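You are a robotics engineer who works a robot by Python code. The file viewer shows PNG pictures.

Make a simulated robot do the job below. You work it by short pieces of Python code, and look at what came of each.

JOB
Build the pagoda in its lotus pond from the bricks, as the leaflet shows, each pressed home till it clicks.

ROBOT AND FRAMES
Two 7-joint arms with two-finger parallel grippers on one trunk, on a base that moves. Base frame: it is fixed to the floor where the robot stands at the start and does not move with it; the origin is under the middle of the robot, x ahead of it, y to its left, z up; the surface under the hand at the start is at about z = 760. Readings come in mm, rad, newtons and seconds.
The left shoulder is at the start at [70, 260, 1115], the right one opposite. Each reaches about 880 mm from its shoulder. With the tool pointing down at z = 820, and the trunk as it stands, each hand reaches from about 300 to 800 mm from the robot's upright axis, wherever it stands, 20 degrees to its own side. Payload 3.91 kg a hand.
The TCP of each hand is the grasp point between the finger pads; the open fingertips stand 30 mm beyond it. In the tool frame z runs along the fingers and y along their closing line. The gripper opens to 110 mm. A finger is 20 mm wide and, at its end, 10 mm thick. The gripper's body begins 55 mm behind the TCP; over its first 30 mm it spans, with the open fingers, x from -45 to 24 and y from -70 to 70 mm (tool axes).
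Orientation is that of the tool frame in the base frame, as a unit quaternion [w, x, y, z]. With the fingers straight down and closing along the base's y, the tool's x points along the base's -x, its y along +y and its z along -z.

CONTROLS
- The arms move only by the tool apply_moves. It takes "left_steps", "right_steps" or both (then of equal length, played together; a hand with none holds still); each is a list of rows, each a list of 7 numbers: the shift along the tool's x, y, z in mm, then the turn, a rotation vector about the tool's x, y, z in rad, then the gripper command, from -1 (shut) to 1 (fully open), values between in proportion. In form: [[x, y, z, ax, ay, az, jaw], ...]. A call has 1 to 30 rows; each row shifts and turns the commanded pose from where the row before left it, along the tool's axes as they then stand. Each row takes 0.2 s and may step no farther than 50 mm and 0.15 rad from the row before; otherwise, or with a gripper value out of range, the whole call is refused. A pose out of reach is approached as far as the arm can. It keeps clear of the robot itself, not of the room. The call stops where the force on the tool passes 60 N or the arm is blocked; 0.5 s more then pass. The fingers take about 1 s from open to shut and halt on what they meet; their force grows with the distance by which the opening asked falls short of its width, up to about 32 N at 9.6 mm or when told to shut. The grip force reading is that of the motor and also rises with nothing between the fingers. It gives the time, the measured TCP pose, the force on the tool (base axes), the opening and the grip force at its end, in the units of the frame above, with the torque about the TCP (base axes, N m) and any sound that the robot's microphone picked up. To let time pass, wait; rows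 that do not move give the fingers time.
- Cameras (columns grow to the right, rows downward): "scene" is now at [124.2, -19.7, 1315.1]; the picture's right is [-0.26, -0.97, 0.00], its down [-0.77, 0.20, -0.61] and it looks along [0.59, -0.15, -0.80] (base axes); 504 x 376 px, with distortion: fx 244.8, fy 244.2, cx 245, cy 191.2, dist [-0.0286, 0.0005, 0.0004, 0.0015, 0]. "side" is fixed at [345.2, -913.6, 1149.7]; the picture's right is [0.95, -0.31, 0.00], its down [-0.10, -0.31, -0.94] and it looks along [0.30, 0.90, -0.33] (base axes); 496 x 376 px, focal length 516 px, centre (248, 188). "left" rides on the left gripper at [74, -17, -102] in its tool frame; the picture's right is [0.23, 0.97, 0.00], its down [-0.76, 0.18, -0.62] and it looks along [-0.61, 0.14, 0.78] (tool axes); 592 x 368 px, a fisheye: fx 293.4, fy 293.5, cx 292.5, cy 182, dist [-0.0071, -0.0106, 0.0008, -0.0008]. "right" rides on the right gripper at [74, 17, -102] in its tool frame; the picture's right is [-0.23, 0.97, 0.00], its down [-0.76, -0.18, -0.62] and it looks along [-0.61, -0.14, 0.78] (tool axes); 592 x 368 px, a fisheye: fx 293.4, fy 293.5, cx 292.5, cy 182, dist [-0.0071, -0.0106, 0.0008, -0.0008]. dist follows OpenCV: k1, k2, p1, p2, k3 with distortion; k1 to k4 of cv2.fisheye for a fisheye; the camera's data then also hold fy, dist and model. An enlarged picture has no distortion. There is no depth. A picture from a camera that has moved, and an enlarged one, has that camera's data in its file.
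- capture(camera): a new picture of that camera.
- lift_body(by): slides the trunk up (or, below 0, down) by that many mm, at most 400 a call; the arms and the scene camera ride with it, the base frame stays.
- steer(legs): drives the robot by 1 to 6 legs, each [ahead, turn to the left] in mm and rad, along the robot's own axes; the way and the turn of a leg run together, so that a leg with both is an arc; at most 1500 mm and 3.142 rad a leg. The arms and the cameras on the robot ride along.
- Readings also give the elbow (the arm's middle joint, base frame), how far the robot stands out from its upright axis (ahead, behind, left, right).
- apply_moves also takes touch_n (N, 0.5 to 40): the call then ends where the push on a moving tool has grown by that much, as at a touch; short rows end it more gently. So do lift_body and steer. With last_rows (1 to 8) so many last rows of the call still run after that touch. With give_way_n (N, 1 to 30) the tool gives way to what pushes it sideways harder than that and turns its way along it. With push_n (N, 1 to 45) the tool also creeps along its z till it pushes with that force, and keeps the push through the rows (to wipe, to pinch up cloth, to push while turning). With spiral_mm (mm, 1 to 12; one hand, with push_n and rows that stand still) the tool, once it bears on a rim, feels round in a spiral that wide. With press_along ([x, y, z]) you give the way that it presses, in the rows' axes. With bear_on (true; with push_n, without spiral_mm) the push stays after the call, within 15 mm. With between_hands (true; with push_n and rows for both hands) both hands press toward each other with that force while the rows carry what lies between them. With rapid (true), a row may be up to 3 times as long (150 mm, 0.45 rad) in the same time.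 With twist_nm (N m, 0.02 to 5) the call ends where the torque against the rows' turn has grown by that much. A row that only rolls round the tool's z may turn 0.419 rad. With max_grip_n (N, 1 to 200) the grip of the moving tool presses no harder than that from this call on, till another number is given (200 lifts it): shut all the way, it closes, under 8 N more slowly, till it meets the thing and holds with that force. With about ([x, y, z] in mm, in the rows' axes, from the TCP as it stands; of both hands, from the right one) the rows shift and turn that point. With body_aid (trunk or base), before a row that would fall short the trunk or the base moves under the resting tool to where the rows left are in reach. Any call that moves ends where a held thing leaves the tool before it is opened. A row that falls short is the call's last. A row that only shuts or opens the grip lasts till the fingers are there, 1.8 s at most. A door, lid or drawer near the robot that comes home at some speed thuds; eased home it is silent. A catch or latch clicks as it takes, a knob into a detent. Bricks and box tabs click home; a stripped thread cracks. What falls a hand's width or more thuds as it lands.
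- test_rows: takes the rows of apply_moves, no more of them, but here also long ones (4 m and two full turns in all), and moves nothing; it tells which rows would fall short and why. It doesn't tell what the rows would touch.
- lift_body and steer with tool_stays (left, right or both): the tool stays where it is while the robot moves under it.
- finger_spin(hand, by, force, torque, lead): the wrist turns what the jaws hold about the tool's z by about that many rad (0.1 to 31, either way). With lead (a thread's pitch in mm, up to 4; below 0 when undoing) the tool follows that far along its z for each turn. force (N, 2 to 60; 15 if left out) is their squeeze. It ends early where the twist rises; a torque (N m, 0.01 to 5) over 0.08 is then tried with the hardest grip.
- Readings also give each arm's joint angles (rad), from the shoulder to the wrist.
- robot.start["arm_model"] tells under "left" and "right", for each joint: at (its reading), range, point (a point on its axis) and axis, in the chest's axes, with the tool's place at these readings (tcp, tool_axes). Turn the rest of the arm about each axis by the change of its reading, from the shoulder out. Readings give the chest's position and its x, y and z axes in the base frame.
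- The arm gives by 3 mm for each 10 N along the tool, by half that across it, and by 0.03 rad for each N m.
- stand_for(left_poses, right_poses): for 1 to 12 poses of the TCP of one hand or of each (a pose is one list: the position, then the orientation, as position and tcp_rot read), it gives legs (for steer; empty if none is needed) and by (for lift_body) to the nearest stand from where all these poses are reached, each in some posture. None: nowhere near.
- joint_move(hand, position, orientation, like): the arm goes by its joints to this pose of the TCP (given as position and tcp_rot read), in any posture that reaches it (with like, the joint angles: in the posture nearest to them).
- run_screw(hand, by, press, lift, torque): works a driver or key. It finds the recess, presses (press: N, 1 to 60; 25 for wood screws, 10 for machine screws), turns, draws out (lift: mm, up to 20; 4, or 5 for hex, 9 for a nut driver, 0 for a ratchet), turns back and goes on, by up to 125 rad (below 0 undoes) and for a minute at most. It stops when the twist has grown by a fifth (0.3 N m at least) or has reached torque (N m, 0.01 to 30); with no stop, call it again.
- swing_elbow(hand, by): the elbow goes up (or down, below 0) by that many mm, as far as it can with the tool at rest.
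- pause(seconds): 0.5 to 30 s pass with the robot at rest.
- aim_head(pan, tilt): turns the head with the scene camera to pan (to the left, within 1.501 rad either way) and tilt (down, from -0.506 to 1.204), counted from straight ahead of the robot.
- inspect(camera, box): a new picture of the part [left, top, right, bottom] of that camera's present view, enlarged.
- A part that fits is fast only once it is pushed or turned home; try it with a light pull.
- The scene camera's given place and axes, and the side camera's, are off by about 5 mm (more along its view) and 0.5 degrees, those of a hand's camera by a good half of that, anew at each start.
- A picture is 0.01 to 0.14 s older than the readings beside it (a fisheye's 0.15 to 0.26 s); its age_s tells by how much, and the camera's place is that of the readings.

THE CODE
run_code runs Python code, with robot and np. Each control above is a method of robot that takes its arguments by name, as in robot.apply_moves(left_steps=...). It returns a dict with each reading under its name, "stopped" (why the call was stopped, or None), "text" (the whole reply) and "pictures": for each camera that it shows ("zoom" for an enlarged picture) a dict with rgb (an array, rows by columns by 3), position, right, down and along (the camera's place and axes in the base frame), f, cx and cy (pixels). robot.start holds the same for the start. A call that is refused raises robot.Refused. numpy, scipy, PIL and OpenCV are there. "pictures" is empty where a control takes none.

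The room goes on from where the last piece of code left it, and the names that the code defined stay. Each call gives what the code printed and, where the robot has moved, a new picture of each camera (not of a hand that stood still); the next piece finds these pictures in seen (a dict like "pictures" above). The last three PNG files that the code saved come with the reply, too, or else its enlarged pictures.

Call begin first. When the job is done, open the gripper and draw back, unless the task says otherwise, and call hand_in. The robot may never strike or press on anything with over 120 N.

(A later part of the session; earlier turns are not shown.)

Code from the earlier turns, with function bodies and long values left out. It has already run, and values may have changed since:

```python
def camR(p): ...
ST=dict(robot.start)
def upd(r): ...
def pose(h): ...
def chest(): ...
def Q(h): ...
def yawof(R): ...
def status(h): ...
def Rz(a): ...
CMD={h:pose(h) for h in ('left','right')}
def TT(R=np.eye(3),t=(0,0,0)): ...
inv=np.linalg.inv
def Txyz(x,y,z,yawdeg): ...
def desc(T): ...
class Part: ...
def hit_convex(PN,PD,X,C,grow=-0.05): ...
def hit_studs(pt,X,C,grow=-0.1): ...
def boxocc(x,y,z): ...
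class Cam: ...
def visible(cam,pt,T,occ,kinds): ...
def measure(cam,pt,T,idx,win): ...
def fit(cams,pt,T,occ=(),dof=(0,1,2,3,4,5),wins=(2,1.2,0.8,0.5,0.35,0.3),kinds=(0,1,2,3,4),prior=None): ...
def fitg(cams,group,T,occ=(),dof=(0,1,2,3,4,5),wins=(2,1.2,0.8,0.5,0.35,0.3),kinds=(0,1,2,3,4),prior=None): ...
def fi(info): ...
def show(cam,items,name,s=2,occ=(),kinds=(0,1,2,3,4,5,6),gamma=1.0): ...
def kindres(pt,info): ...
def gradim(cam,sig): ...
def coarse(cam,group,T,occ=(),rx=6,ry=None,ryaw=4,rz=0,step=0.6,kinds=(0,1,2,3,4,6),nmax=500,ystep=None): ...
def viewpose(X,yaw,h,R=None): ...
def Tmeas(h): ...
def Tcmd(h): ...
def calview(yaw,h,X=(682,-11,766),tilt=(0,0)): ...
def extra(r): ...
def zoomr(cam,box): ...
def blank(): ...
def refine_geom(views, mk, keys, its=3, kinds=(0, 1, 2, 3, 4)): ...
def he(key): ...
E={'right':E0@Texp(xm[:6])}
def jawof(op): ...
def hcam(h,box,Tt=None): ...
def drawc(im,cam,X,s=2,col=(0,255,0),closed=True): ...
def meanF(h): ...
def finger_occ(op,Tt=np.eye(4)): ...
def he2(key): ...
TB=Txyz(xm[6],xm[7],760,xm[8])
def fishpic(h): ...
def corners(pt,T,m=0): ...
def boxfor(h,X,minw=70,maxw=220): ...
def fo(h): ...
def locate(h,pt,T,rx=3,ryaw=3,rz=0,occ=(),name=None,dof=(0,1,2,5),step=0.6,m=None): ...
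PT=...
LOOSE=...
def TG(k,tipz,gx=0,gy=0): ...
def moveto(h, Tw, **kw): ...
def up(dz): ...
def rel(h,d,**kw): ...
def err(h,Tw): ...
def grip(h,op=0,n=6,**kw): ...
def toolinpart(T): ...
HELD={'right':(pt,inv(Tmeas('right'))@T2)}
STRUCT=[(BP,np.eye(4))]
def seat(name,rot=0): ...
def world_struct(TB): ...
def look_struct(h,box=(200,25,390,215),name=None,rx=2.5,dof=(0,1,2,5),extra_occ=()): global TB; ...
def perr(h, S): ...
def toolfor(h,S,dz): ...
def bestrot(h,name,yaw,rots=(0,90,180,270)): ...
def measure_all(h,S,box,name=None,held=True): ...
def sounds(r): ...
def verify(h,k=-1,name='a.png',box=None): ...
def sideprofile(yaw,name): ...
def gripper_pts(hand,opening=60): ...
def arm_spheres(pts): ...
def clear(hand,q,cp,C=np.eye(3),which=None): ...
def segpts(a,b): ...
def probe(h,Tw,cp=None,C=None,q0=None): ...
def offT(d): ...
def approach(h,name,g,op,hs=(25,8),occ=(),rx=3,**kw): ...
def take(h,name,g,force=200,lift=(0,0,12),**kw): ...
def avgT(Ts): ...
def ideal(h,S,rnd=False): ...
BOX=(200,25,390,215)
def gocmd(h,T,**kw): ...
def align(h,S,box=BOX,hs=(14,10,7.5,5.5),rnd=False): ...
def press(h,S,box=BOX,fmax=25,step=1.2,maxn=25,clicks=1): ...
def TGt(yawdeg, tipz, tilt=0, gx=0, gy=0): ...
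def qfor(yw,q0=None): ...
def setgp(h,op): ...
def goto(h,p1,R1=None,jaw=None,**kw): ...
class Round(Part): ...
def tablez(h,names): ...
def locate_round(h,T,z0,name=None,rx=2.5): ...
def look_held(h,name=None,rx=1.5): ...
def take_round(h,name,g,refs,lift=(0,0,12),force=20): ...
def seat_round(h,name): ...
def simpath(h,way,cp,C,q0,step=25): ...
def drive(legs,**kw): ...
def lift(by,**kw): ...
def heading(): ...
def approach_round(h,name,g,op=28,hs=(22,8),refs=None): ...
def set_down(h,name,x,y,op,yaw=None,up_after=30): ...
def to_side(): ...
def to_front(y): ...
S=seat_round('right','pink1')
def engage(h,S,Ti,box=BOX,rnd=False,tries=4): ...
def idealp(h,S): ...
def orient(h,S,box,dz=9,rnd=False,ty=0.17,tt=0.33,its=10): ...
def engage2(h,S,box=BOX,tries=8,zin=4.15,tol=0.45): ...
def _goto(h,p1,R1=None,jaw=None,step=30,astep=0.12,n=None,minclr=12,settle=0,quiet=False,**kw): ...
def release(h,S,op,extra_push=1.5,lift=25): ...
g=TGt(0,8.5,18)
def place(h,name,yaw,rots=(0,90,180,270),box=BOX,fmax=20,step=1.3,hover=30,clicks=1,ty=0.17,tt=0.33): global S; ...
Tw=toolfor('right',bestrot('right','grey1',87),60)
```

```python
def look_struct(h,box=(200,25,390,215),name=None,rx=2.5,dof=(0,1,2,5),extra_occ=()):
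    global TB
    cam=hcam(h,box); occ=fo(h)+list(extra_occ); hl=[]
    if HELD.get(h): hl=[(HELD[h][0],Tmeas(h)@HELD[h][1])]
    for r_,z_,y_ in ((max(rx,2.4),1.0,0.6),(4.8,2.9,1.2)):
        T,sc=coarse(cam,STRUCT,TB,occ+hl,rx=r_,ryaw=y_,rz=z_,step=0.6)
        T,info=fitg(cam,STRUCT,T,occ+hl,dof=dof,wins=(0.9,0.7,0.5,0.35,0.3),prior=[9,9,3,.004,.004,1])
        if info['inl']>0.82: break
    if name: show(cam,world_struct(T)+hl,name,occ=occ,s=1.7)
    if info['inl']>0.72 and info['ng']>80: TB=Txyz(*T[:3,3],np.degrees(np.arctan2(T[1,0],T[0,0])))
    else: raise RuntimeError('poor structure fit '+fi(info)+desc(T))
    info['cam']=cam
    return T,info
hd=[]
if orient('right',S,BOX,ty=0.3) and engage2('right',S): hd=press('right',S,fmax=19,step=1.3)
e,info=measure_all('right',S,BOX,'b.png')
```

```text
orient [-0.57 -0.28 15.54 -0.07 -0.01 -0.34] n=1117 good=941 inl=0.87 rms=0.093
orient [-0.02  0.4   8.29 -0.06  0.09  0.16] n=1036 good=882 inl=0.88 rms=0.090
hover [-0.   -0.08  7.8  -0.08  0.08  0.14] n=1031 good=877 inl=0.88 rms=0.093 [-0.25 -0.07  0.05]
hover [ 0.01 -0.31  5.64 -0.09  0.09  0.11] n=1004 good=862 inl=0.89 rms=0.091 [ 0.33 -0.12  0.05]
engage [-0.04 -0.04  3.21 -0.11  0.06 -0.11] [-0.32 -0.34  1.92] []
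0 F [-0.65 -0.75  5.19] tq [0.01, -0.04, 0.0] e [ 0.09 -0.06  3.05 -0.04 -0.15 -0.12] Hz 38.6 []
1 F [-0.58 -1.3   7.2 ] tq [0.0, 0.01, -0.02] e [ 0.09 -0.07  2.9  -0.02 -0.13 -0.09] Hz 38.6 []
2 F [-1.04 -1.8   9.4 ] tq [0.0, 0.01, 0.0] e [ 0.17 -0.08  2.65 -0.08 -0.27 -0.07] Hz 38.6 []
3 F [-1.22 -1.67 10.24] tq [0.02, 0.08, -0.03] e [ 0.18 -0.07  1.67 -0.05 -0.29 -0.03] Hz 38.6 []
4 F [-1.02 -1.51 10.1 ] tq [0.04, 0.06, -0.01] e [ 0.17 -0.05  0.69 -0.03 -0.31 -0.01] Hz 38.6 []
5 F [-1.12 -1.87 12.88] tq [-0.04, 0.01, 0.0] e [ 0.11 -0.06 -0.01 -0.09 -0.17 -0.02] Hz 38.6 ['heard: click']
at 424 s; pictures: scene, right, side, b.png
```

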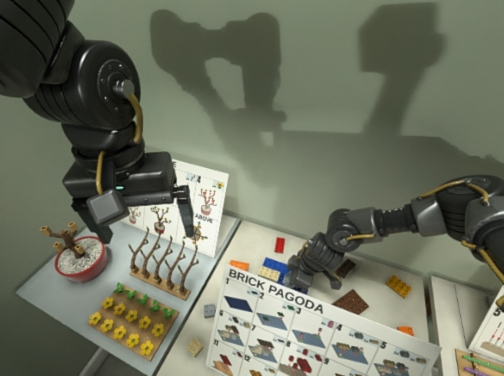

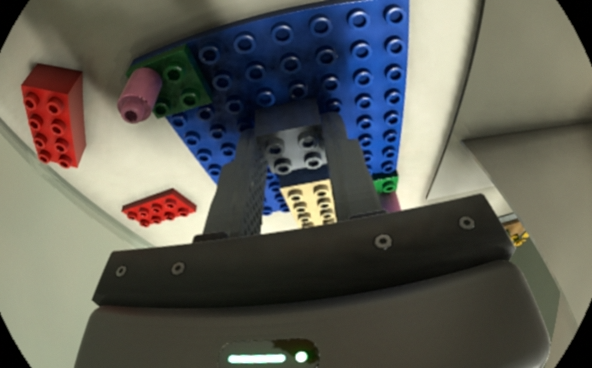

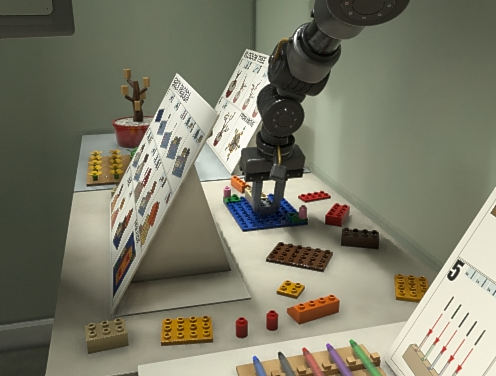

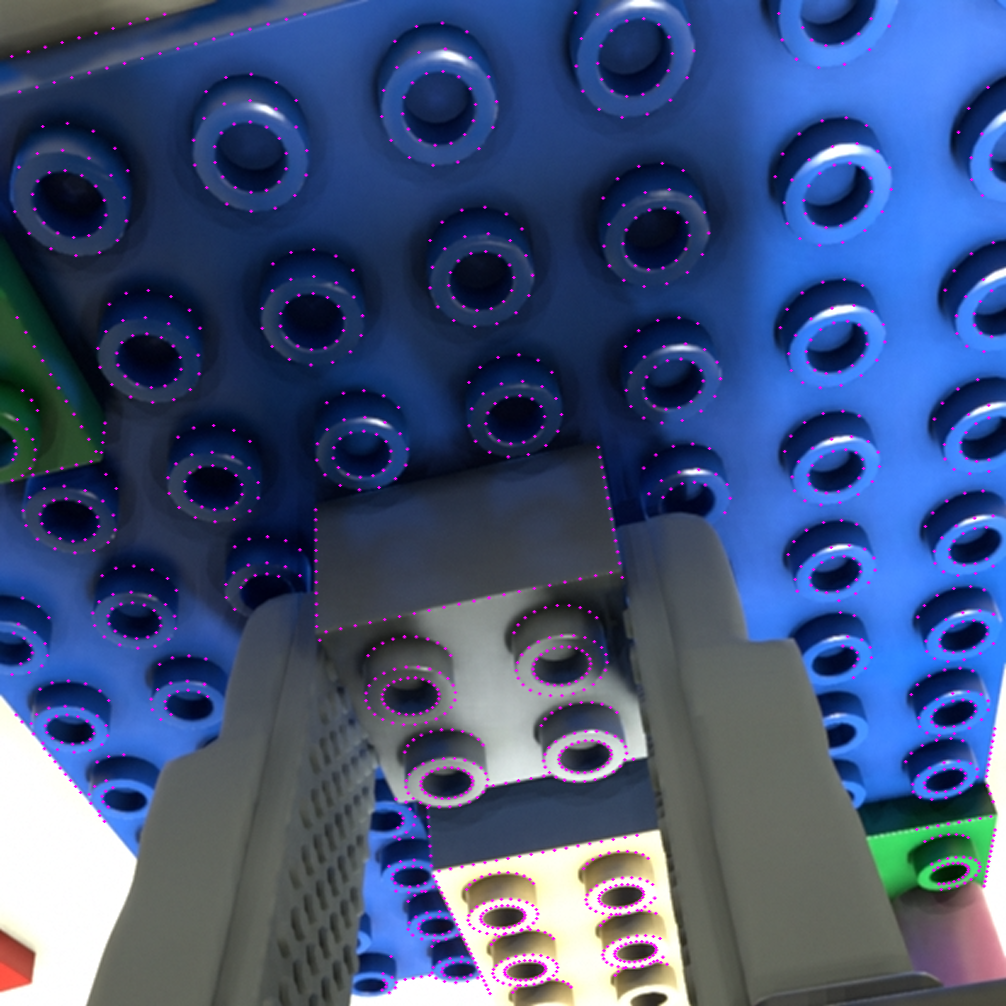

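```python
release('right',S,39,lift=30); verify('right'); del LOOSE['greyR']
goto('right',(690,-120,890),100,jaw=jawof(42)); status('right')
setgp('right',42)
way=[((690,-120,890),100),((650,-410,870),120),((480,-430,860),150),((380,-410,850),181),((355,-350,830),181.6),((355,-346,797),181.6)]
for hd_,cz in [(25,1420),(12,1400),(12,1340)]:
    print(hd_,cz); simpath('right',way,np.array([166,-75,cz]),Rz(np.radians(hd_)),Q('right'))
```

```text
extra [-1.72 -2.21 16.42] []
unload [-0.76 -0.21  2.7 ] []
opening 39.2 grip 0.1 F [-0.1  -0.13  0.61] []
verify: struct xyz=[682.33, -10.13, 758.9] yaw=-92.48 zax=[0.0, 0.0, 1.0] n=1061 good=940 inl=0.92 rms=0.087 | part off [-0.54  0.06  0.61] [0.   0.   0.07] n=249 good=229 inl=0.96 rms=0.076
right t=431.3 p=[ 690.6 -118.3  890.5] yaw=100.07 zax=[-0.0005, 0.0056, -1.0] open=42.4 grip=0.1 F=[-1.0, 0.0, -0.1] stop=None
   q=[ 1.6   0.6  -2.15  1.92 -1.02 -0.16  1.53] chest=[ 167.2  -74.8 1288.6] clr={'wall': (61, 100)}
25 1420
   [ 650. -410.  870.] 120 True margin 0.08 [ 1.29  1.13 -2.48  1.73 -0.42 -0.27  0.41] elbow [ 630. -514. 1347.] {}
   [ 480. -430.  860.] 150 True margin 0.01 [ 0.98  1.22 -2.55  2.02 -0.03 -0.64 -0.3 ] elbow [ 584. -552. 1316.] {}
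   [ 380. -410.  850.] 181 True margin 0.01 [ 0.64  1.08 -2.56  2.09  0.42 -0.87 -1.06] elbow [ 562. -537. 1250.] {}
   [ 355. -350.  830.] 181.6 True margin 0.03 [ 0.58  0.89 -2.49  2.08  0.38 -1.04 -0.96] elbow [ 565. -489. 1196.] {'leaf': 31}
   [ 355. -346.  797.] 181.6 True margin 0.09 [ 0.56  0.83 -2.46  1.96  0.28 -0.99 -0.84] elbow [ 562. -471. 1179.] {'leaf': 21}
12 1400
   [ 650. -410.  870.] 120 True margin 0.12 [ 1.41  0.85 -2.45  1.67 -0.58 -0.19  0.45] elbow [ 596. -526. 1333.] {}
   [ 480. -430.  860.] 150 True margin 0.01 [ 1.24  1.03 -2.56  2.04 -0.37 -0.61 -0.16] elbow [ 539. -585. 1309.] {}
   [ 380. -410.  850.] 181 True margin 0.01 [ 0.97  1.02 -2.55  2.16 -0.09 -0.89 -0.85] elbow [ 511. -588. 1259.] {}
   [ 355. -350.  830.] 181.6 True margin 0.03 [ 0.87  0.8  -2.5   2.15 -0.18 -1.04 -0.64] elbow [ 534. -526. 1202.] {'leaf': 31}
   [ 355. -346.  797.] 181.6 True margin 0.07 [ 0.82  0.74 -2.48  2.03 -0.14 -0.98 -0.65] elbow [ 530. -511. 1183.] {'leaf': 21}
12 1340
   [ 650. -410.  870.] 120 True margin 0.16 [ 1.55  0.94 -2.41  1.82 -0.73 -0.2   0.48] elbow [ 584. -551. 1312.] {}
   [ 480. -430.  860.] 150 True margin 0.01 [ 1.42  1.14 -2.56  2.22 -0.57 -0.63 -0.09] elbow [ 521. -610. 1289.] {}
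   [ 380. -410.  850.] 181 True margin 0.01 [ 1.09  1.15 -2.54  2.35 -0.28 -0.96 -0.79] elbow [ 497. -616. 1239.] {}
   [ 355. -350.  830.] 181.6 True margin 0.01 [ 1.01  0.82 -2.56  2.35 -0.34 -1.14 -0.46] elbow [ 554. -528. 1173.] {'leaf': 31}
   [ 355. -346.  797.] 181.6 True margin 0.04 [ 0.93  0.8  -2.51  2.24 -0.27 -1.09 -0.54] elbow [ 544. -525. 1154.] {'leaf': 21}
at 431 s; pictures: scene, right, side, a.png
```

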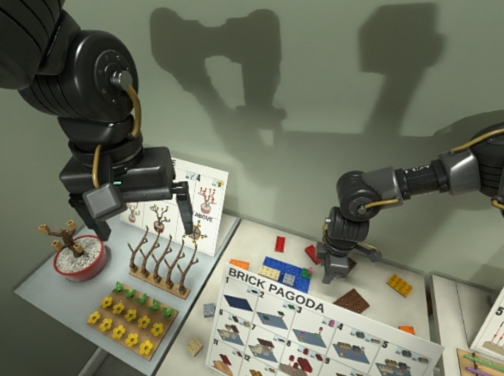

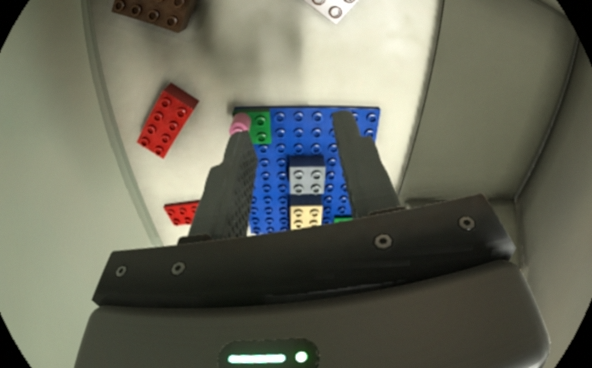

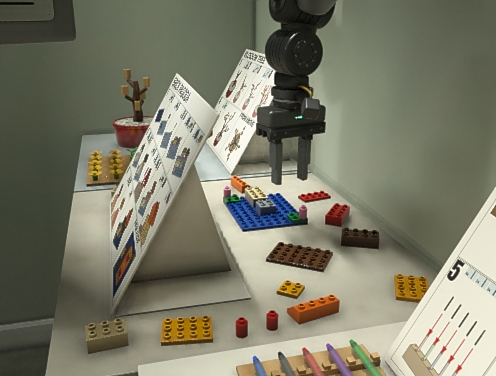

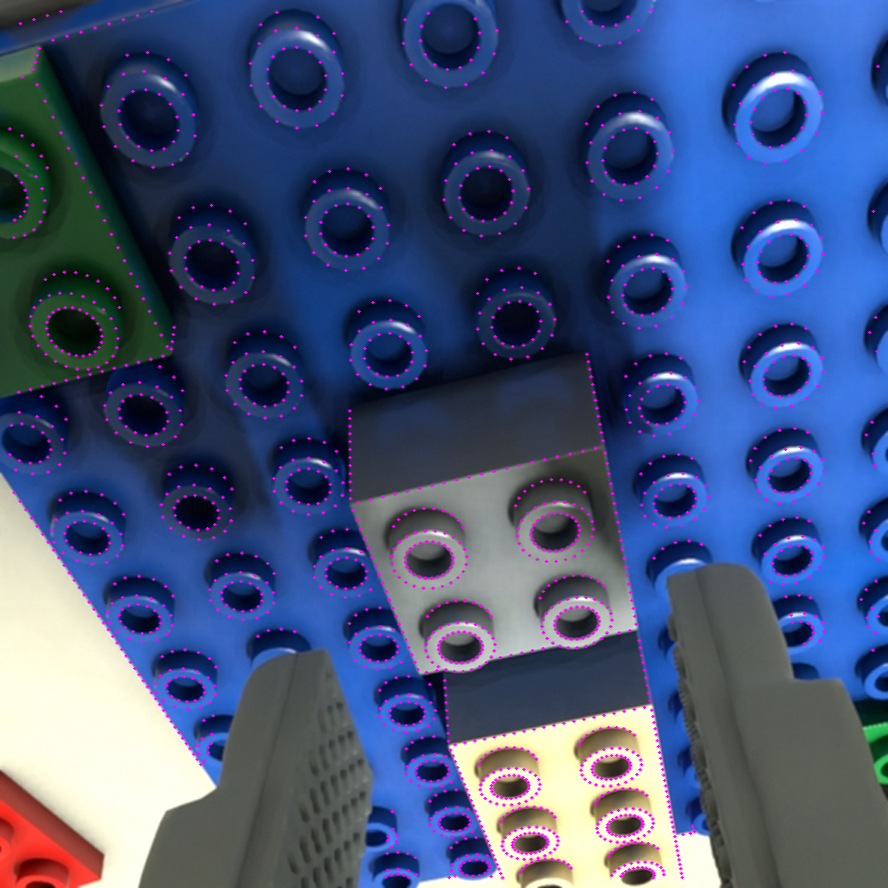

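```python
goto('right',(660,-300,880),110); lift(115,tool_stays='right'); status('right')
for p,y in [((640,-410,870),120),((560,-425,865),135),((480,-430,860),150),((430,-425,855),165),((380,-410,850),181)]:
    goto('right',p,y); status('right'); print(ST['right_elbow'])
```

```text
lift None [166.8, -76.6, 1399.5] []
right t=435.4 p=[ 658.8 -298.1  880. ] yaw=109.95 zax=[-0.0044, 0.0007, -1.0] open=42.4 grip=0.0 F=[0.0, 0.7, -0.1] stop=None
   q=[ 1.26  1.   -2.2   1.85 -0.73 -0.38  0.83] chest=[ 166.8  -76.6 1399.5] clr={}
right t=436.8 p=[ 641.1 -410.7  870.2] yaw=120.25 zax=[0.0045, -0.0003, -1.0] open=42.4 grip=0.1 F=[0.8, -0.6, 0.4] stop=None
   q=[ 1.12  1.26 -2.14  1.82 -0.6  -0.34  0.33] chest=[ 166.6  -76.  1399.8] clr={'pens': (135, 67)}
[600.0, -547.5, 1323.9]
right t=438.0 p=[ 560.  -426.1  865.9] yaw=135.33 zax=[0.0048, -0.0041, -1.0] open=42.4 grip=0.1 F=[0.7, -0.7, 0.3] stop=None
   q=[ 0.95  1.34 -2.14  1.98 -0.45 -0.51  0.01] chest=[ 166.2  -76.3 1399.5] clr={}
[568.0, -574.6, 1322.5]
right t=438.9 p=[ 480.9 -430.6  859.9] yaw=149.98 zax=[0.0042, -0.0073, -1.0] open=42.4 grip=0.1 F=[0.3, 0.3, -0.9] stop=None
   q=[ 0.74  1.36 -2.16  2.09 -0.2  -0.68 -0.36] chest=[ 167.4  -75.8 1398.6] clr={'leaf': (80, 68)}
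[548.7, -586.8, 1308.7]
right t=440.0 p=[ 430.8 -426.2  855.3] yaw=165.07 zax=[0.0015, -0.0042, -1.0] open=42.4 grip=0.1 F=[-0.3, -0.2, 0.2] stop=None
   q=[ 0.54  1.32 -2.13  2.12  0.02 -0.77 -0.75] chest=[ 167.5  -75.5 1401.4] clr={'leaf': (94, 69)}
[536.0, -586.1, 1288.1]
right t=441.1 p=[ 380.  -410.6  848.8] yaw=-178.85 zax=[0.0001, -0.006, -1.0] open=42.4 grip=0.1 F=[0.4, 0.3, 0.0] stop=None
   q=[ 0.35  1.24 -2.13  2.16  0.27 -0.89 -1.19] chest=[ 166.7  -75.6 1397.9] clr={'leaf': (109, 66)}
[522.4, -582.9, 1253.9]
at 441 s; pictures: scene, right, left, side
```

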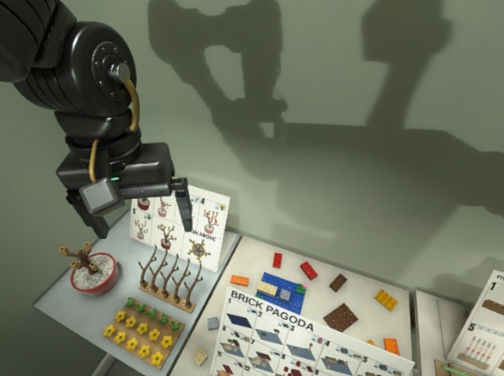

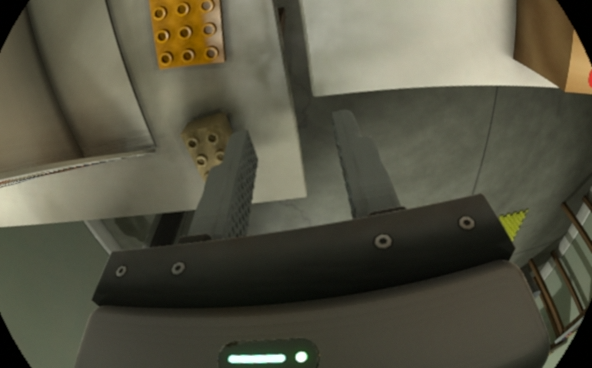

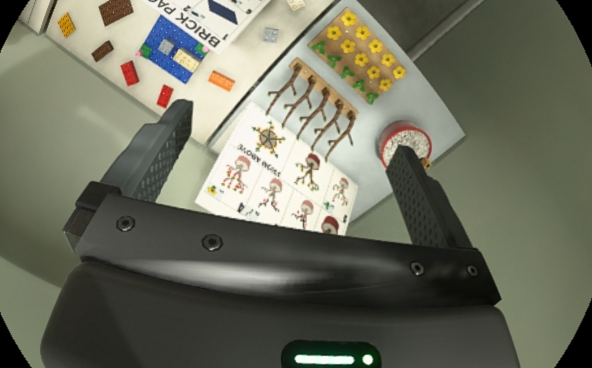

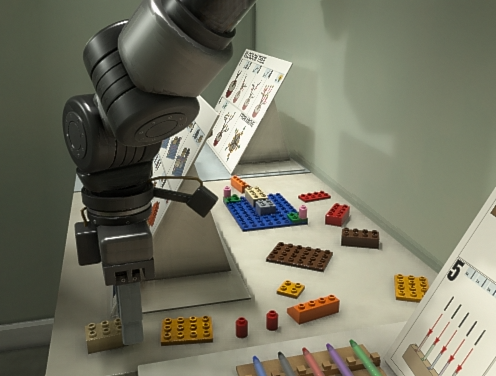

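```python
g=TG(2,7)
T=approach('right','tan23',g,42,hs=((0,-5,32),(0,0,20),(0,0,6)),rx=5); status('right')
take('right','tan23',g,lift=(0,-4,30))
for p,y in [((380,-410,855),181),((480,-430,865),150),((640,-410,875),120),((660,-300,885),110)]:
    goto('right',p,y)
status('right'); status('left')
```

```text
tan23 xyz=[355.57, -345.84, 760.56] yaw=1.58 zax=[0.0, 0.0, 1.0] n=334 good=314 inl=0.94 rms=0.073 err [ 0.47  0.66  0.06 -0.12  0.11  0.09]
tan23 xyz=[355.86, -346.28, 759.9] yaw=1.55 zax=[0.0, 0.0, 1.0] n=333 good=296 inl=0.90 rms=0.076 err [ 0.06  0.32 -0.6  -0.12  0.11  0.06]
tan23 xyz=[355.88, -345.08, 760.66] yaw=1.56 zax=[0.0, 0.0, 1.0] n=334 good=289 inl=0.88 rms=0.077 err [-0.42  0.32  0.66 -0.12  0.11  0.07]
right t=444.6 p=[ 356.3 -345.4  803.3] yaw=-178.51 zax=[0.002, 0.002, -1.0] open=42.4 grip=0.1 F=[-0.2, 0.0, -0.6] stop=None
   q=[ 0.33  0.99 -2.1   2.06  0.24 -1.02 -1.09] chest=[ 166.1  -76.6 1399.5] clr={'leaf': (69, 19)}
F [-0.37  0.03  0.02]
before xyz=[-0.37, 0.27, 37.11] yaw=0.00 zax=[-0.008, -0.0019, -1.0] n=334 good=315 inl=0.95 rms=0.081
opening 30.5 grip 31.6 F [-0.09  0.08  0.02] []
after xyz=[-0.34, -0.07, 36.99] yaw=0.04 zax=[-0.008, -0.0019, -1.0] n=290 good=271 inl=0.95 rms=0.089
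held xyz=[-0.39, -0.12, 37.09] yaw=-0.04 zax=[-0.0053, -0.0032, -1.0] n=290 good=280 inl=0.98 rms=0.084 30.5
right t=450.0 p=[ 354.3 -348.7  827.8] yaw=-178.28 zax=[-0.008, -0.0021, -1.0] open=30.5 grip=31.9 F=[-0.2, 1.8, -1.1] stop=None
   q=[ 0.33  1.04 -2.09  2.14  0.26 -1.06 -1.13] chest=[ 166.4  -76.5 1399.5] clr={'leaf': (80, 32)}
right t=455.5 p=[ 659.7 -301.6  885.5] yaw=110.20 zax=[0.0049, -0.0034, -1.0] open=30.5 grip=31.7 F=[-0.1, 0.7, -0.8] stop=None
   q=[ 0.99  1.08 -1.75  1.86 -0.96 -0.45  0.76] chest=[ 167.1  -75.4 1398.6] clr={}
left t=455.5 p=[ 454.1  184.6 1357.5] yaw=25.29 zax=[-0.0043, 0.0011, -1.0] open=110.0 grip=0.0 F=[-0.2, -0.8, -0.3] stop=None
   q=[ 2.18  0.35 -1.46  2.2  -1.46  0.65 -2.79] chest=[ 167.1  -75.4 1398.6] clr={}
at 456 s; pictures: scene, right, side, a.png
```

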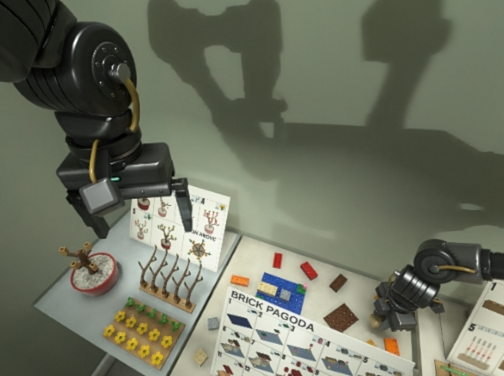

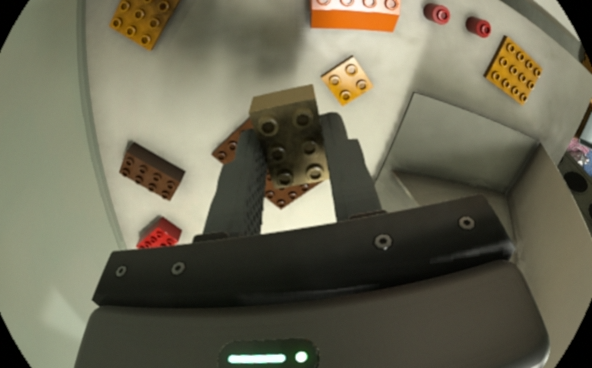

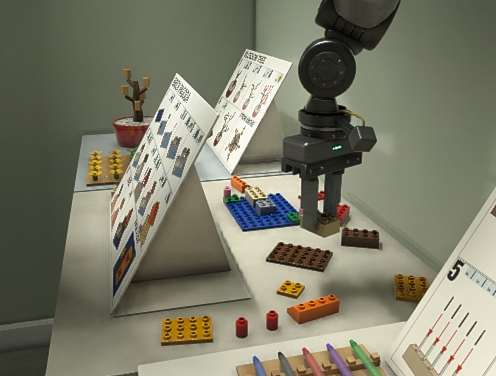

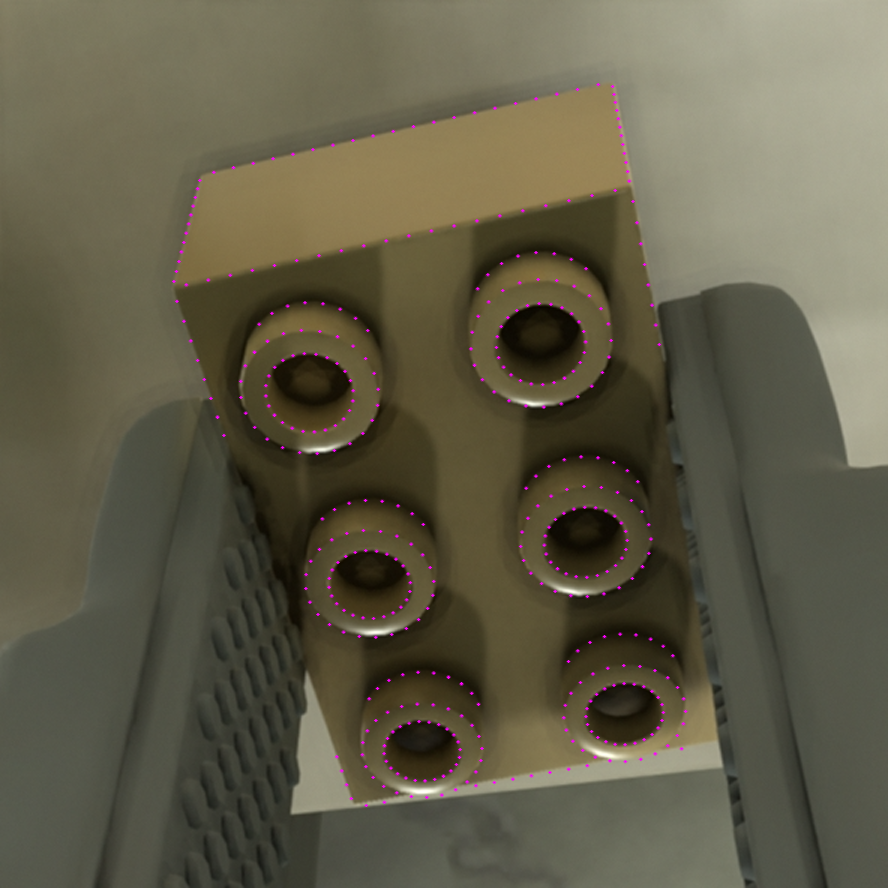

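```python
lift(-105,tool_stays='right'); 
goto('right',(690,-120,895),90); status('right')
hd=place('right','tan23',87,rots=(0,180),fmax=26,step=1.5)
```

```text
lift None [167.4, -74.5, 1293.9] []
right t=459.6 p=[ 690.4 -118.7  893.2] yaw=89.92 zax=[-0.0014, -0.0014, -1.0] open=30.5 grip=31.7 F=[-0.3, 0.5, -0.1] stop=None
   q=[ 1.41  0.66 -1.84  1.9  -1.26 -0.23  1.66] chest=[ 167.3  -74.1 1294.2] clr={'wall': (67, 100)}
right t=462.7 p=[683.3  30.1 852.4] yaw=87.24 zax=[-0.0012, 0.0071, -1.0] open=30.5 grip=31.4 F=[0.8, 0.6, 0.2] stop=None
   q=[ 1.37  0.25 -1.89  1.48 -1.19 -0.16  1.71] chest=[ 167.6  -74.4 1291.7] clr={}
xyz=[682.38, -10.65, 760.62] yaw=-92.46 zax=[0.0, 0.0, 1.0] n=893 good=803 inl=0.93 rms=0.080
orient [ 0.29 -0.27 16.03  0.03 -0.11 -0.25] n=816 good=718 inl=0.93 rms=0.078
orient [-0.18  0.55  8.26  0.17 -0.07  0.29] n=793 good=709 inl=0.93 rms=0.077
orient [-0.07  0.27  8.72 -0.59  0.16  0.28] n=783 good=701 inl=0.93 rms=0.081
orient [-0.28 -0.15  9.01  0.13  0.11 -0.12] n=783 good=705 inl=0.94 rms=0.076
hover [-0.64  0.41  7.29  0.24  0.17 -0.08] n=772 good=697 inl=0.94 rms=0.076 [ 0.13 -0.11  0.16]
hover [-0.25 -0.67  6.26  0.15  0.13 -0.11] n=778 good=709 inl=0.95 rms=0.077 [-0.29  0.18  0.39]
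engage [ 0.07 -0.02  3.63  0.14  0.12 -0.08] [-0.22 -0.7   2.99] []
0 F [-0.28 -0.95  5.25] tq [-0.03, 0.02, 0.01] e [ 0.05 -0.02  3.5   0.13  0.14 -0.04] Hz 37.3 []
1 F [-0.34 -1.51  9.48] tq [-0.09, 0.04, -0.01] e [ 0.06 -0.09  3.28 -0.15 -0.12 -0.05] Hz 37.3 []
2 F [-0.38 -2.04 11.91] tq [-0.05, 0.04, -0.06] e [ 0.08 -0.06  3.17 -0.15 -0.16 -0.06] Hz 37.3 []
3 F [ 0.86 -0.8  13.4 ] tq [0.0, -0.02, 0.0] e [ 0.08 -0.1   3.11  0.01  0.02 -0.03] Hz 37.3 []
4 F [-1.21 -1.04 13.14] tq [-0.04, 0.03, -0.02] e [ 0.1  -0.08  0.83 -0.15  0.02 -0.04] Hz 37.3 []
5 F [-1.22 -3.06 15.02] tq [-0.07, 0.02, -0.02] e [ 0.38 -0.18  0.64 -0.16 -0.33 -0.09] Hz 37.0 ['heard: click']
at 478 s; pictures: scene, right, left, side, a.png, b.png
```

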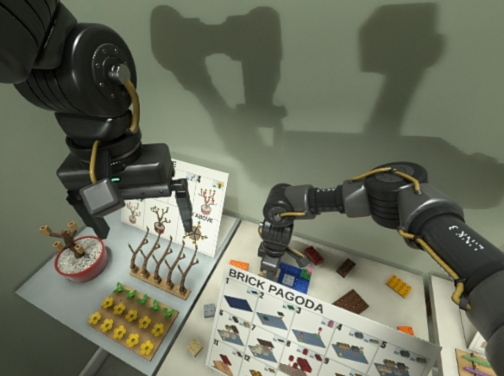

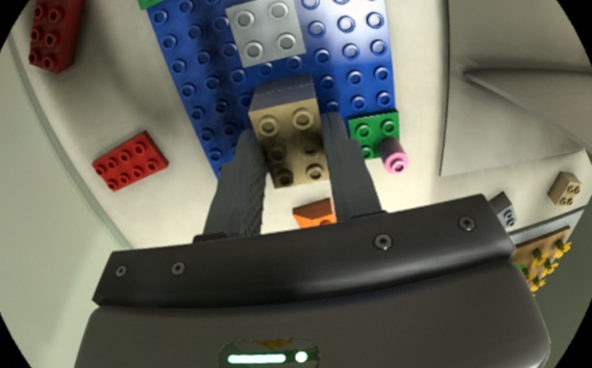

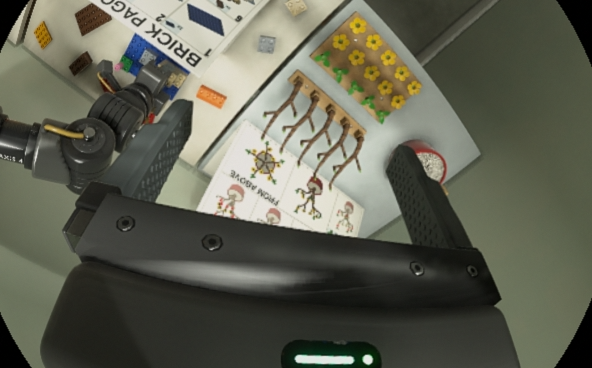

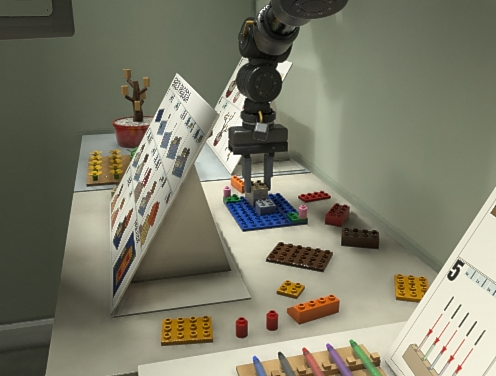

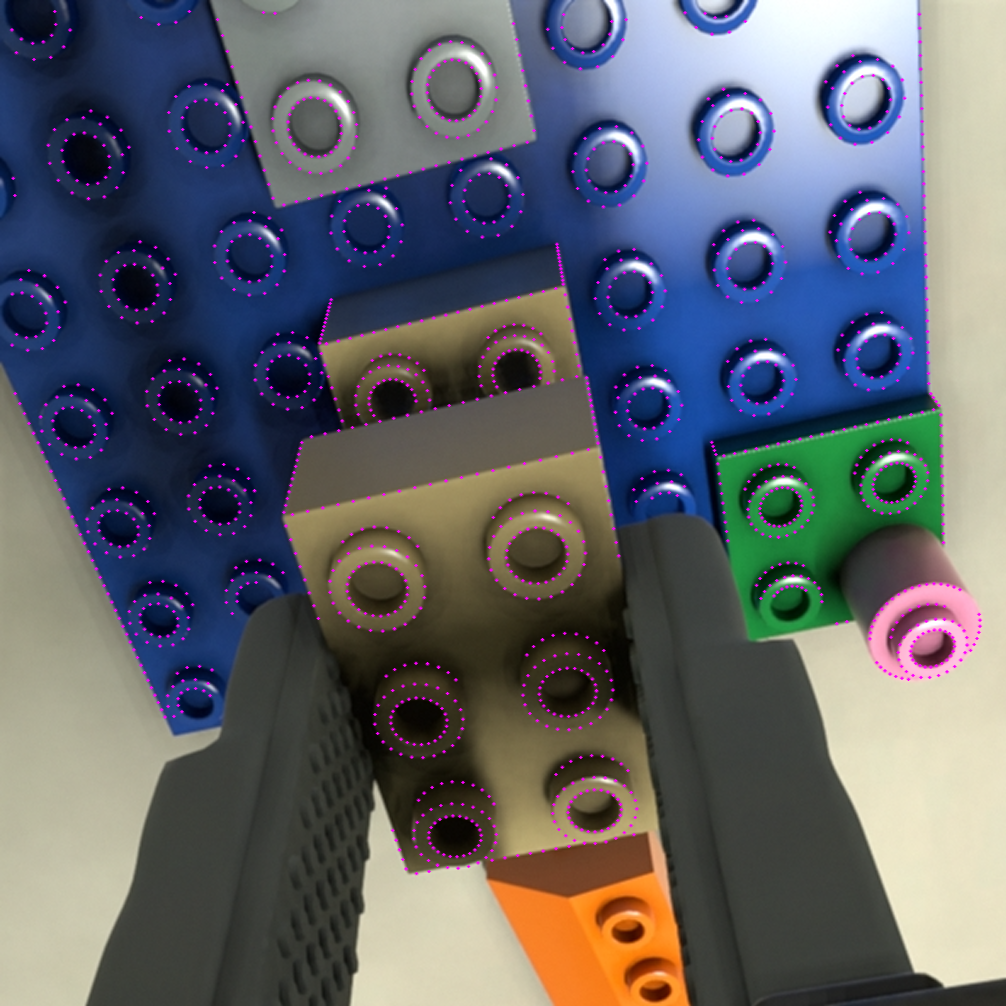

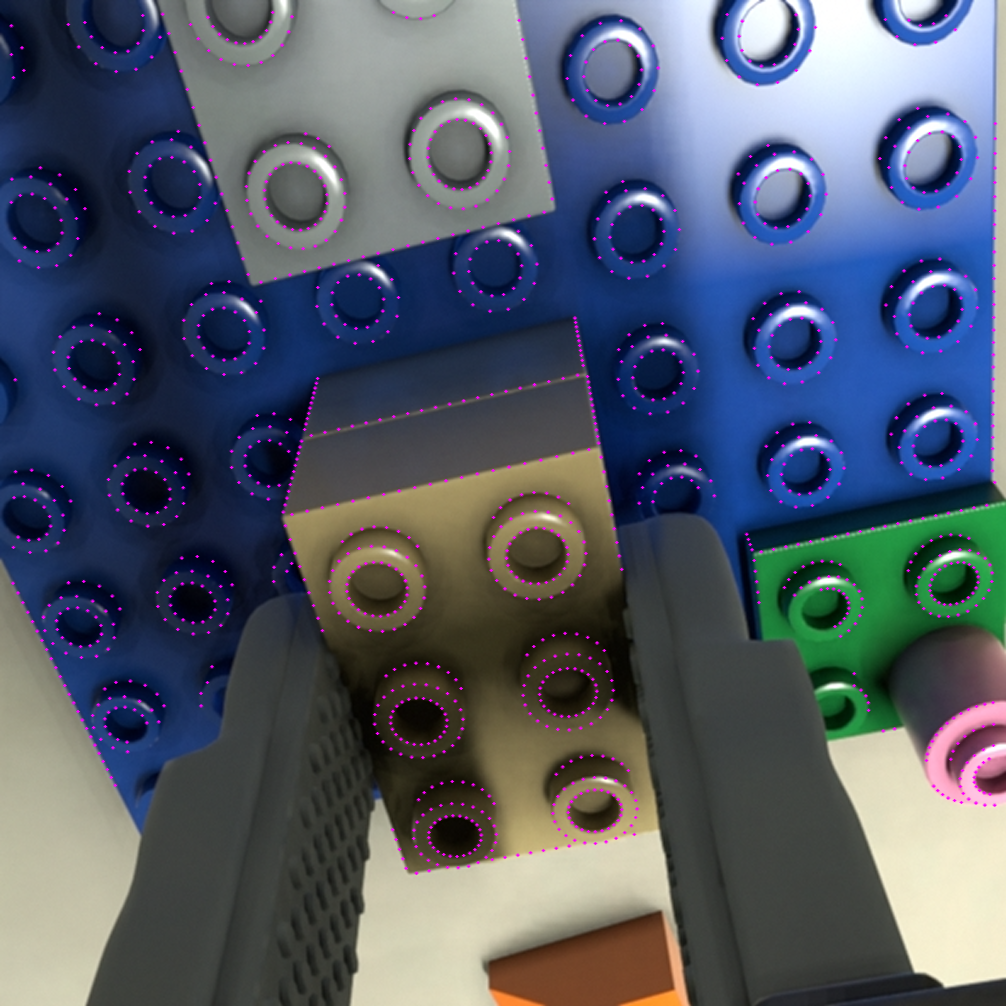

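```python
release('right',S,39,extra_push=2,lift=30); verify('right'); del LOOSE['tan23']
goto('right',(690,-20,900)); goto('right',(690,-200,930),90)
pl=robot.capture(camera='left')['pictures']['left']; upd(robot.pause(seconds=0.5))
zl=zoomr('left',[230,0,330,100]); E['left']=inv(Tmeas('left'))@TT(camR(zl),zl['position']); print(E['left'].round(3))
HELD['left']=None
cam=Cam(zl); T,sc=coarse(cam,PT['b22'],Txyz(420,165,760,0),rx=14,ryaw=45,step=1.5,ystep=5); T,info=fit(cam,PT['b22'],T,dof=(0,1,5)); print(desc(T),fi(info)); LOOSE['tan22']=('b22',T); show(cam,[(PT['b22'],T)],'b.png',s=1.5)
cp,C=chest(); setgp('left',42)
for n in ['greyL','tan22']:
    for k in range(4):
        o=[]
        for tl in [0,12,-12]:
            Tw=LOOSE[n][1]@TGt(90*k,8,tl); yw=yawof(Tw[:3,:3])%360; q0=Q('left'); q0[0]=1.4; q0[6]=np.clip(-3.2+np.radians(yw-25),-2.9,2.9)
            ok,q,c=probe('left',Tw,cp,C,q0); print(n,k,round(yw),tl,ok,q,c)
```

```text
extra [ 0.04 -2.53 20.11] []
unload [-0.83 -0.78  4.67] []
unload [ 0.62 -0.05  2.64] []
opening 39.5 grip 0.0 F [0.   0.   0.54] []
verify: struct xyz=[682.28, -9.52, 759.38] yaw=-92.43 zax=[0.0, 0.0, 1.0] n=786 good=718 inl=0.94 rms=0.078 | part off [ 0.26 -0.13  0.74] [ 0.   0.  -0.1] n=333 good=316 inl=0.98 rms=0.089
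[[   0.23   -0.76   -0.61   75.29]
 [   0.97    0.18    0.14  -17.28]
 [   0.     -0.62    0.78 -101.86]
 [   0.      0.      0.      1.  ]]
xyz=[417.76, 169.08, 760.0] yaw=-20.25 zax=[0.0, 0.0, 1.0] n=162 good=145 inl=0.90 rms=0.105
greyL 0 28 0 True [ 1.51 -0.06 -2.46  1.66 -0.69 -0.13 -2.97] {'leaf': (3, 1)}
greyL 0 28 12 True [ 1.33  0.06 -2.18  1.74 -1.02 -0.54 -2.99] {'leaf': (-8, 1), 'stand': (64, 58)}
greyL 0 28 -12 False [ 1.54 -0.1  -2.56  1.52 -0.57  0.21 -2.99] {'leaf': (27, 1), 'branches': (66, 45)}
greyL 1 118 0 True [ 1.18  0.16 -1.84  1.58 -1.23 -0.39 -1.69] {'leaf': (3, 7), 'branches': (91, 50)}
greyL 1 118 12 True [ 1.24 -0.03 -1.98  1.42 -1.35 -0.28 -1.57] {'leaf': (-28, 8), 'stand': (55, 55), 'branches': (99, 56)}
greyL 1 118 -12 True [ 1.08  0.35 -1.7   1.67 -1.08 -0.43 -1.9 ] {'leaf': (44, 24), 'branches': (87, 40)}
greyL 2 208 0 True [ 1.18  0.17 -1.84  1.58 -1.23 -0.39 -0.12] {'leaf': (3, 17), 'branches': (91, 18)}
greyL 2 208 12 True [ 1.21  0.13 -1.85  1.38 -1.24 -0.09 -0.26] {'leaf': (33, 42), 'branches': (60, 1)}
greyL 2 208 -12 True [ 1.14  0.16 -1.86  1.71 -1.27 -0.68  0.02] {'leaf': (-8, 1), 'stand': (64, 58), 'branches': (120, 51)}
greyL 3 298 0 True [ 1.18  0.17 -1.84  1.58 -1.23 -0.39  1.45] {'leaf': (3, 7), 'branches': (91, 50)}
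greyL 3 298 12 True [ 1.08  0.35 -1.7   1.67 -1.08 -0.43  1.25] {'leaf': (44, 24), 'branches': (87, 40)}
greyL 3 298 -12 True [ 1.24 -0.03 -1.98  1.42 -1.35 -0.28  1.57] {'leaf': (-28, 8), 'stand': (55, 62), 'branches': (99, 56)}
tan22 0 340 0 True [ 1.07  0.29 -1.82  1.93 -1.38 -0.59  2.43] {'leaf': (43, 9)}
tan22 0 340 12 True [ 0.94  0.43 -1.73  2.06 -1.26 -0.85  2.26] {'leaf': (71, 11)}
tan22 0 340 -12 True [ 1.15  0.16 -1.9   1.76 -1.41 -0.33  2.44] {'leaf': (7, 1)}
tan22 1 70 0 True [ 1.07  0.29 -1.82  1.93 -1.38 -0.59 -2.29] {'leaf': (43, 8)}
tan22 1 70 12 True [ 1.17  0.06 -2.07  1.94 -1.45 -0.64 -1.92] {'leaf': (36, 1)}
tan22 1 70 -12 True [ 1.02  0.42 -1.71  1.88 -1.23 -0.41 -2.57] {'leaf': (60, 27)}
tan22 2 160 0 True [ 1.07  0.29 -1.82  1.93 -1.38 -0.59 -0.71] {'leaf': (43, 9)}
tan22 2 160 12 True [ 1.15  0.16 -1.9   1.76 -1.41 -0.33 -0.7 ] {'leaf': (7, 1)}
tan22 2 160 -12 True [ 0.94  0.43 -1.73  2.06 -1.26 -0.85 -0.88] {'leaf': (71, 11)}
tan22 3 250 0 True [ 1.07  0.29 -1.82  1.93 -1.38 -0.59  0.86] {'leaf': (43, 8)}
tan22 3 250 12 True [ 1.02  0.43 -1.71  1.88 -1.23 -0.41  0.57] {'leaf': (60, 28)}
tan22 3 250 -12 True [ 1.17  0.06 -2.07  1.94 -1.45 -0.64  1.22] {'leaf': (36, 1)}
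at 488 s; pictures: scene, right, side, a.png, b.png
```

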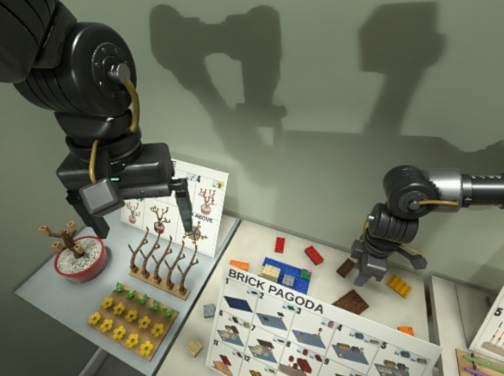

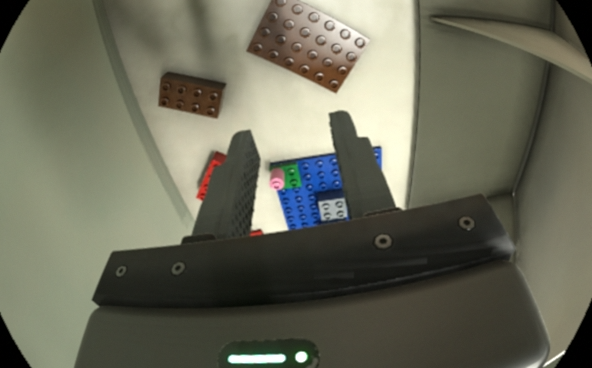

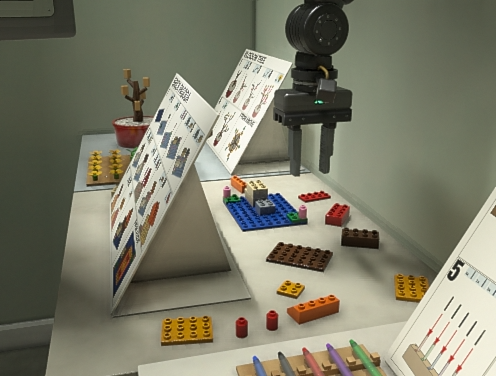

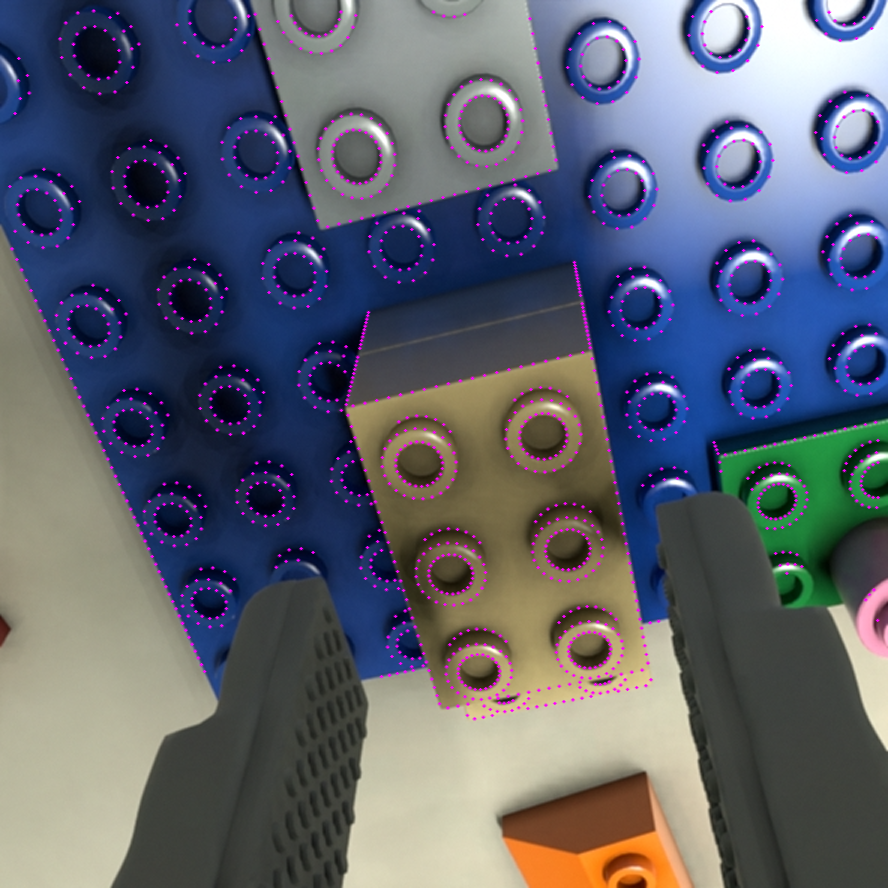

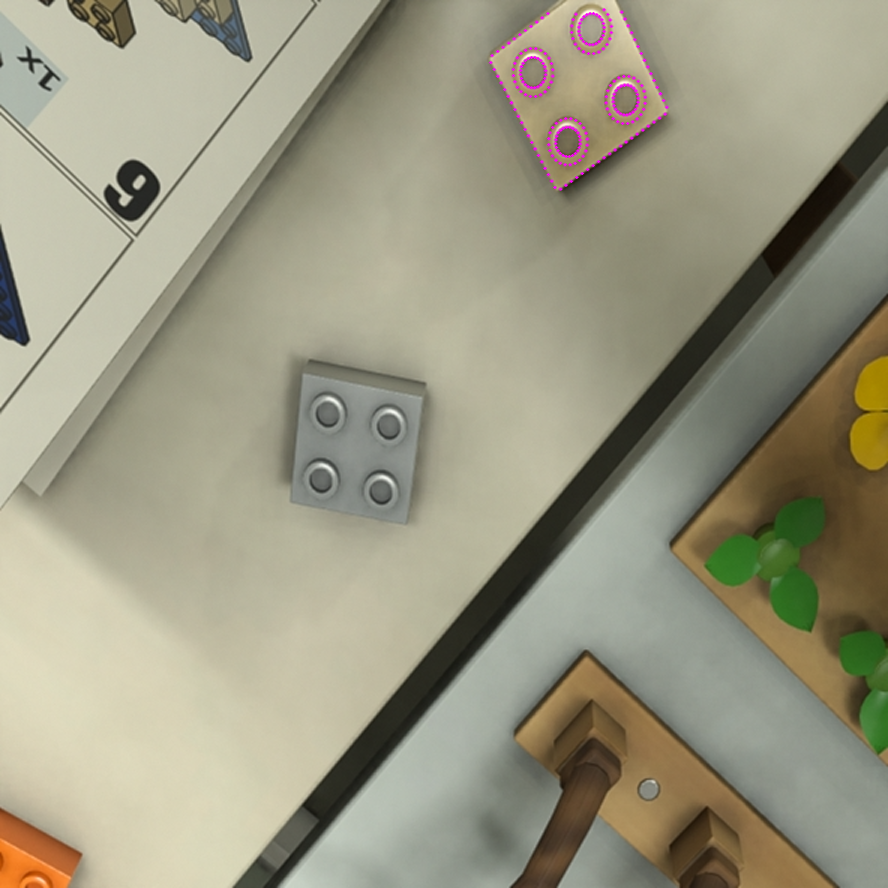

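```python
def gotoyaw(h,p,yaw_from,yaw_to,tilt0=0,tilt1=0,jaw=None,parts=None,**kw):
    p0=CMD[h][0].copy(); n=parts or max(1,int(np.ceil(abs(yaw_to-yaw_from)/60)))
    for i in range(1,n+1):
        t=i/n; goto(h,p0+t*(np.array(p,float)-p0),TGt(yaw_from+t*(yaw_to-yaw_from),0,tilt0+t*(tilt1-tilt0))[:3,:3],jaw=jaw,**kw)
CMD['left']=pose('left')
gotoyaw('left',(450,240,1150),25,140,jaw=jawof(42)); status('left')
gotoyaw('left',(460,250,1000),140,298,0,14); status('left')
g=TGt(270,9,14); Tw=LOOSE['greyL'][1]@g
gocmd('left',offT((-15,25,70))@Tw,settle=3); status('left')
Tk=LOOSE['greyL'][1].copy(); Tk[2,3]=760
T,info=locate('left',PT['b22'],Tk,rx=8,ryaw=3,rz=4,name='a.png'); print(desc(T),fi(info),desc(Tk))
```

```text
left t=492.8 p=[ 450.1  238.7 1149.9] yaw=139.87 zax=[0.0019, -0.0007, -1.0] open=41.7 grip=0.1 F=[0.4, 0.0, -0.6] stop=None
   q=[ 2.13  0.45 -1.83  2.33 -1.22  0.36 -0.83] chest=[ 167.5  -74.9 1292.7] clr={}
left t=499.1 p=[459.8 247.9 999.6] yaw=-61.90 zax=[0.1206, -0.2157, -0.969] open=41.7 grip=0.2 F=[-0.3, 0.6, 0.3] stop=None
   q=[ 1.71  0.62 -1.95  2.27 -1.02 -0.12  1.63] chest=[ 167.3  -76.4 1296.7] clr={}
left t=500.8 p=[501.7 201.2 868.4] yaw=-61.44 zax=[0.1153, -0.214, -0.97] open=41.7 grip=0.0 F=[0.4, -0.4, -0.6] stop=None
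   q=[ 1.42  0.41 -2.01  1.94 -0.89 -0.29  1.47] chest=[ 167.2  -74.8 1292.5] clr={'leaf': (82, 50), 'branches': (138, 58)}
xyz=[519.95, 175.24, 759.62] yaw=28.22 zax=[0.0, 0.0, 1.0] n=250 good=242 inl=0.99 rms=0.063 xyz=[520.52, 170.16, 760.0] yaw=28.24 zax=[0.0, 0.0, 1.0]
at 501 s; pictures: scene, left, side, a.png
```

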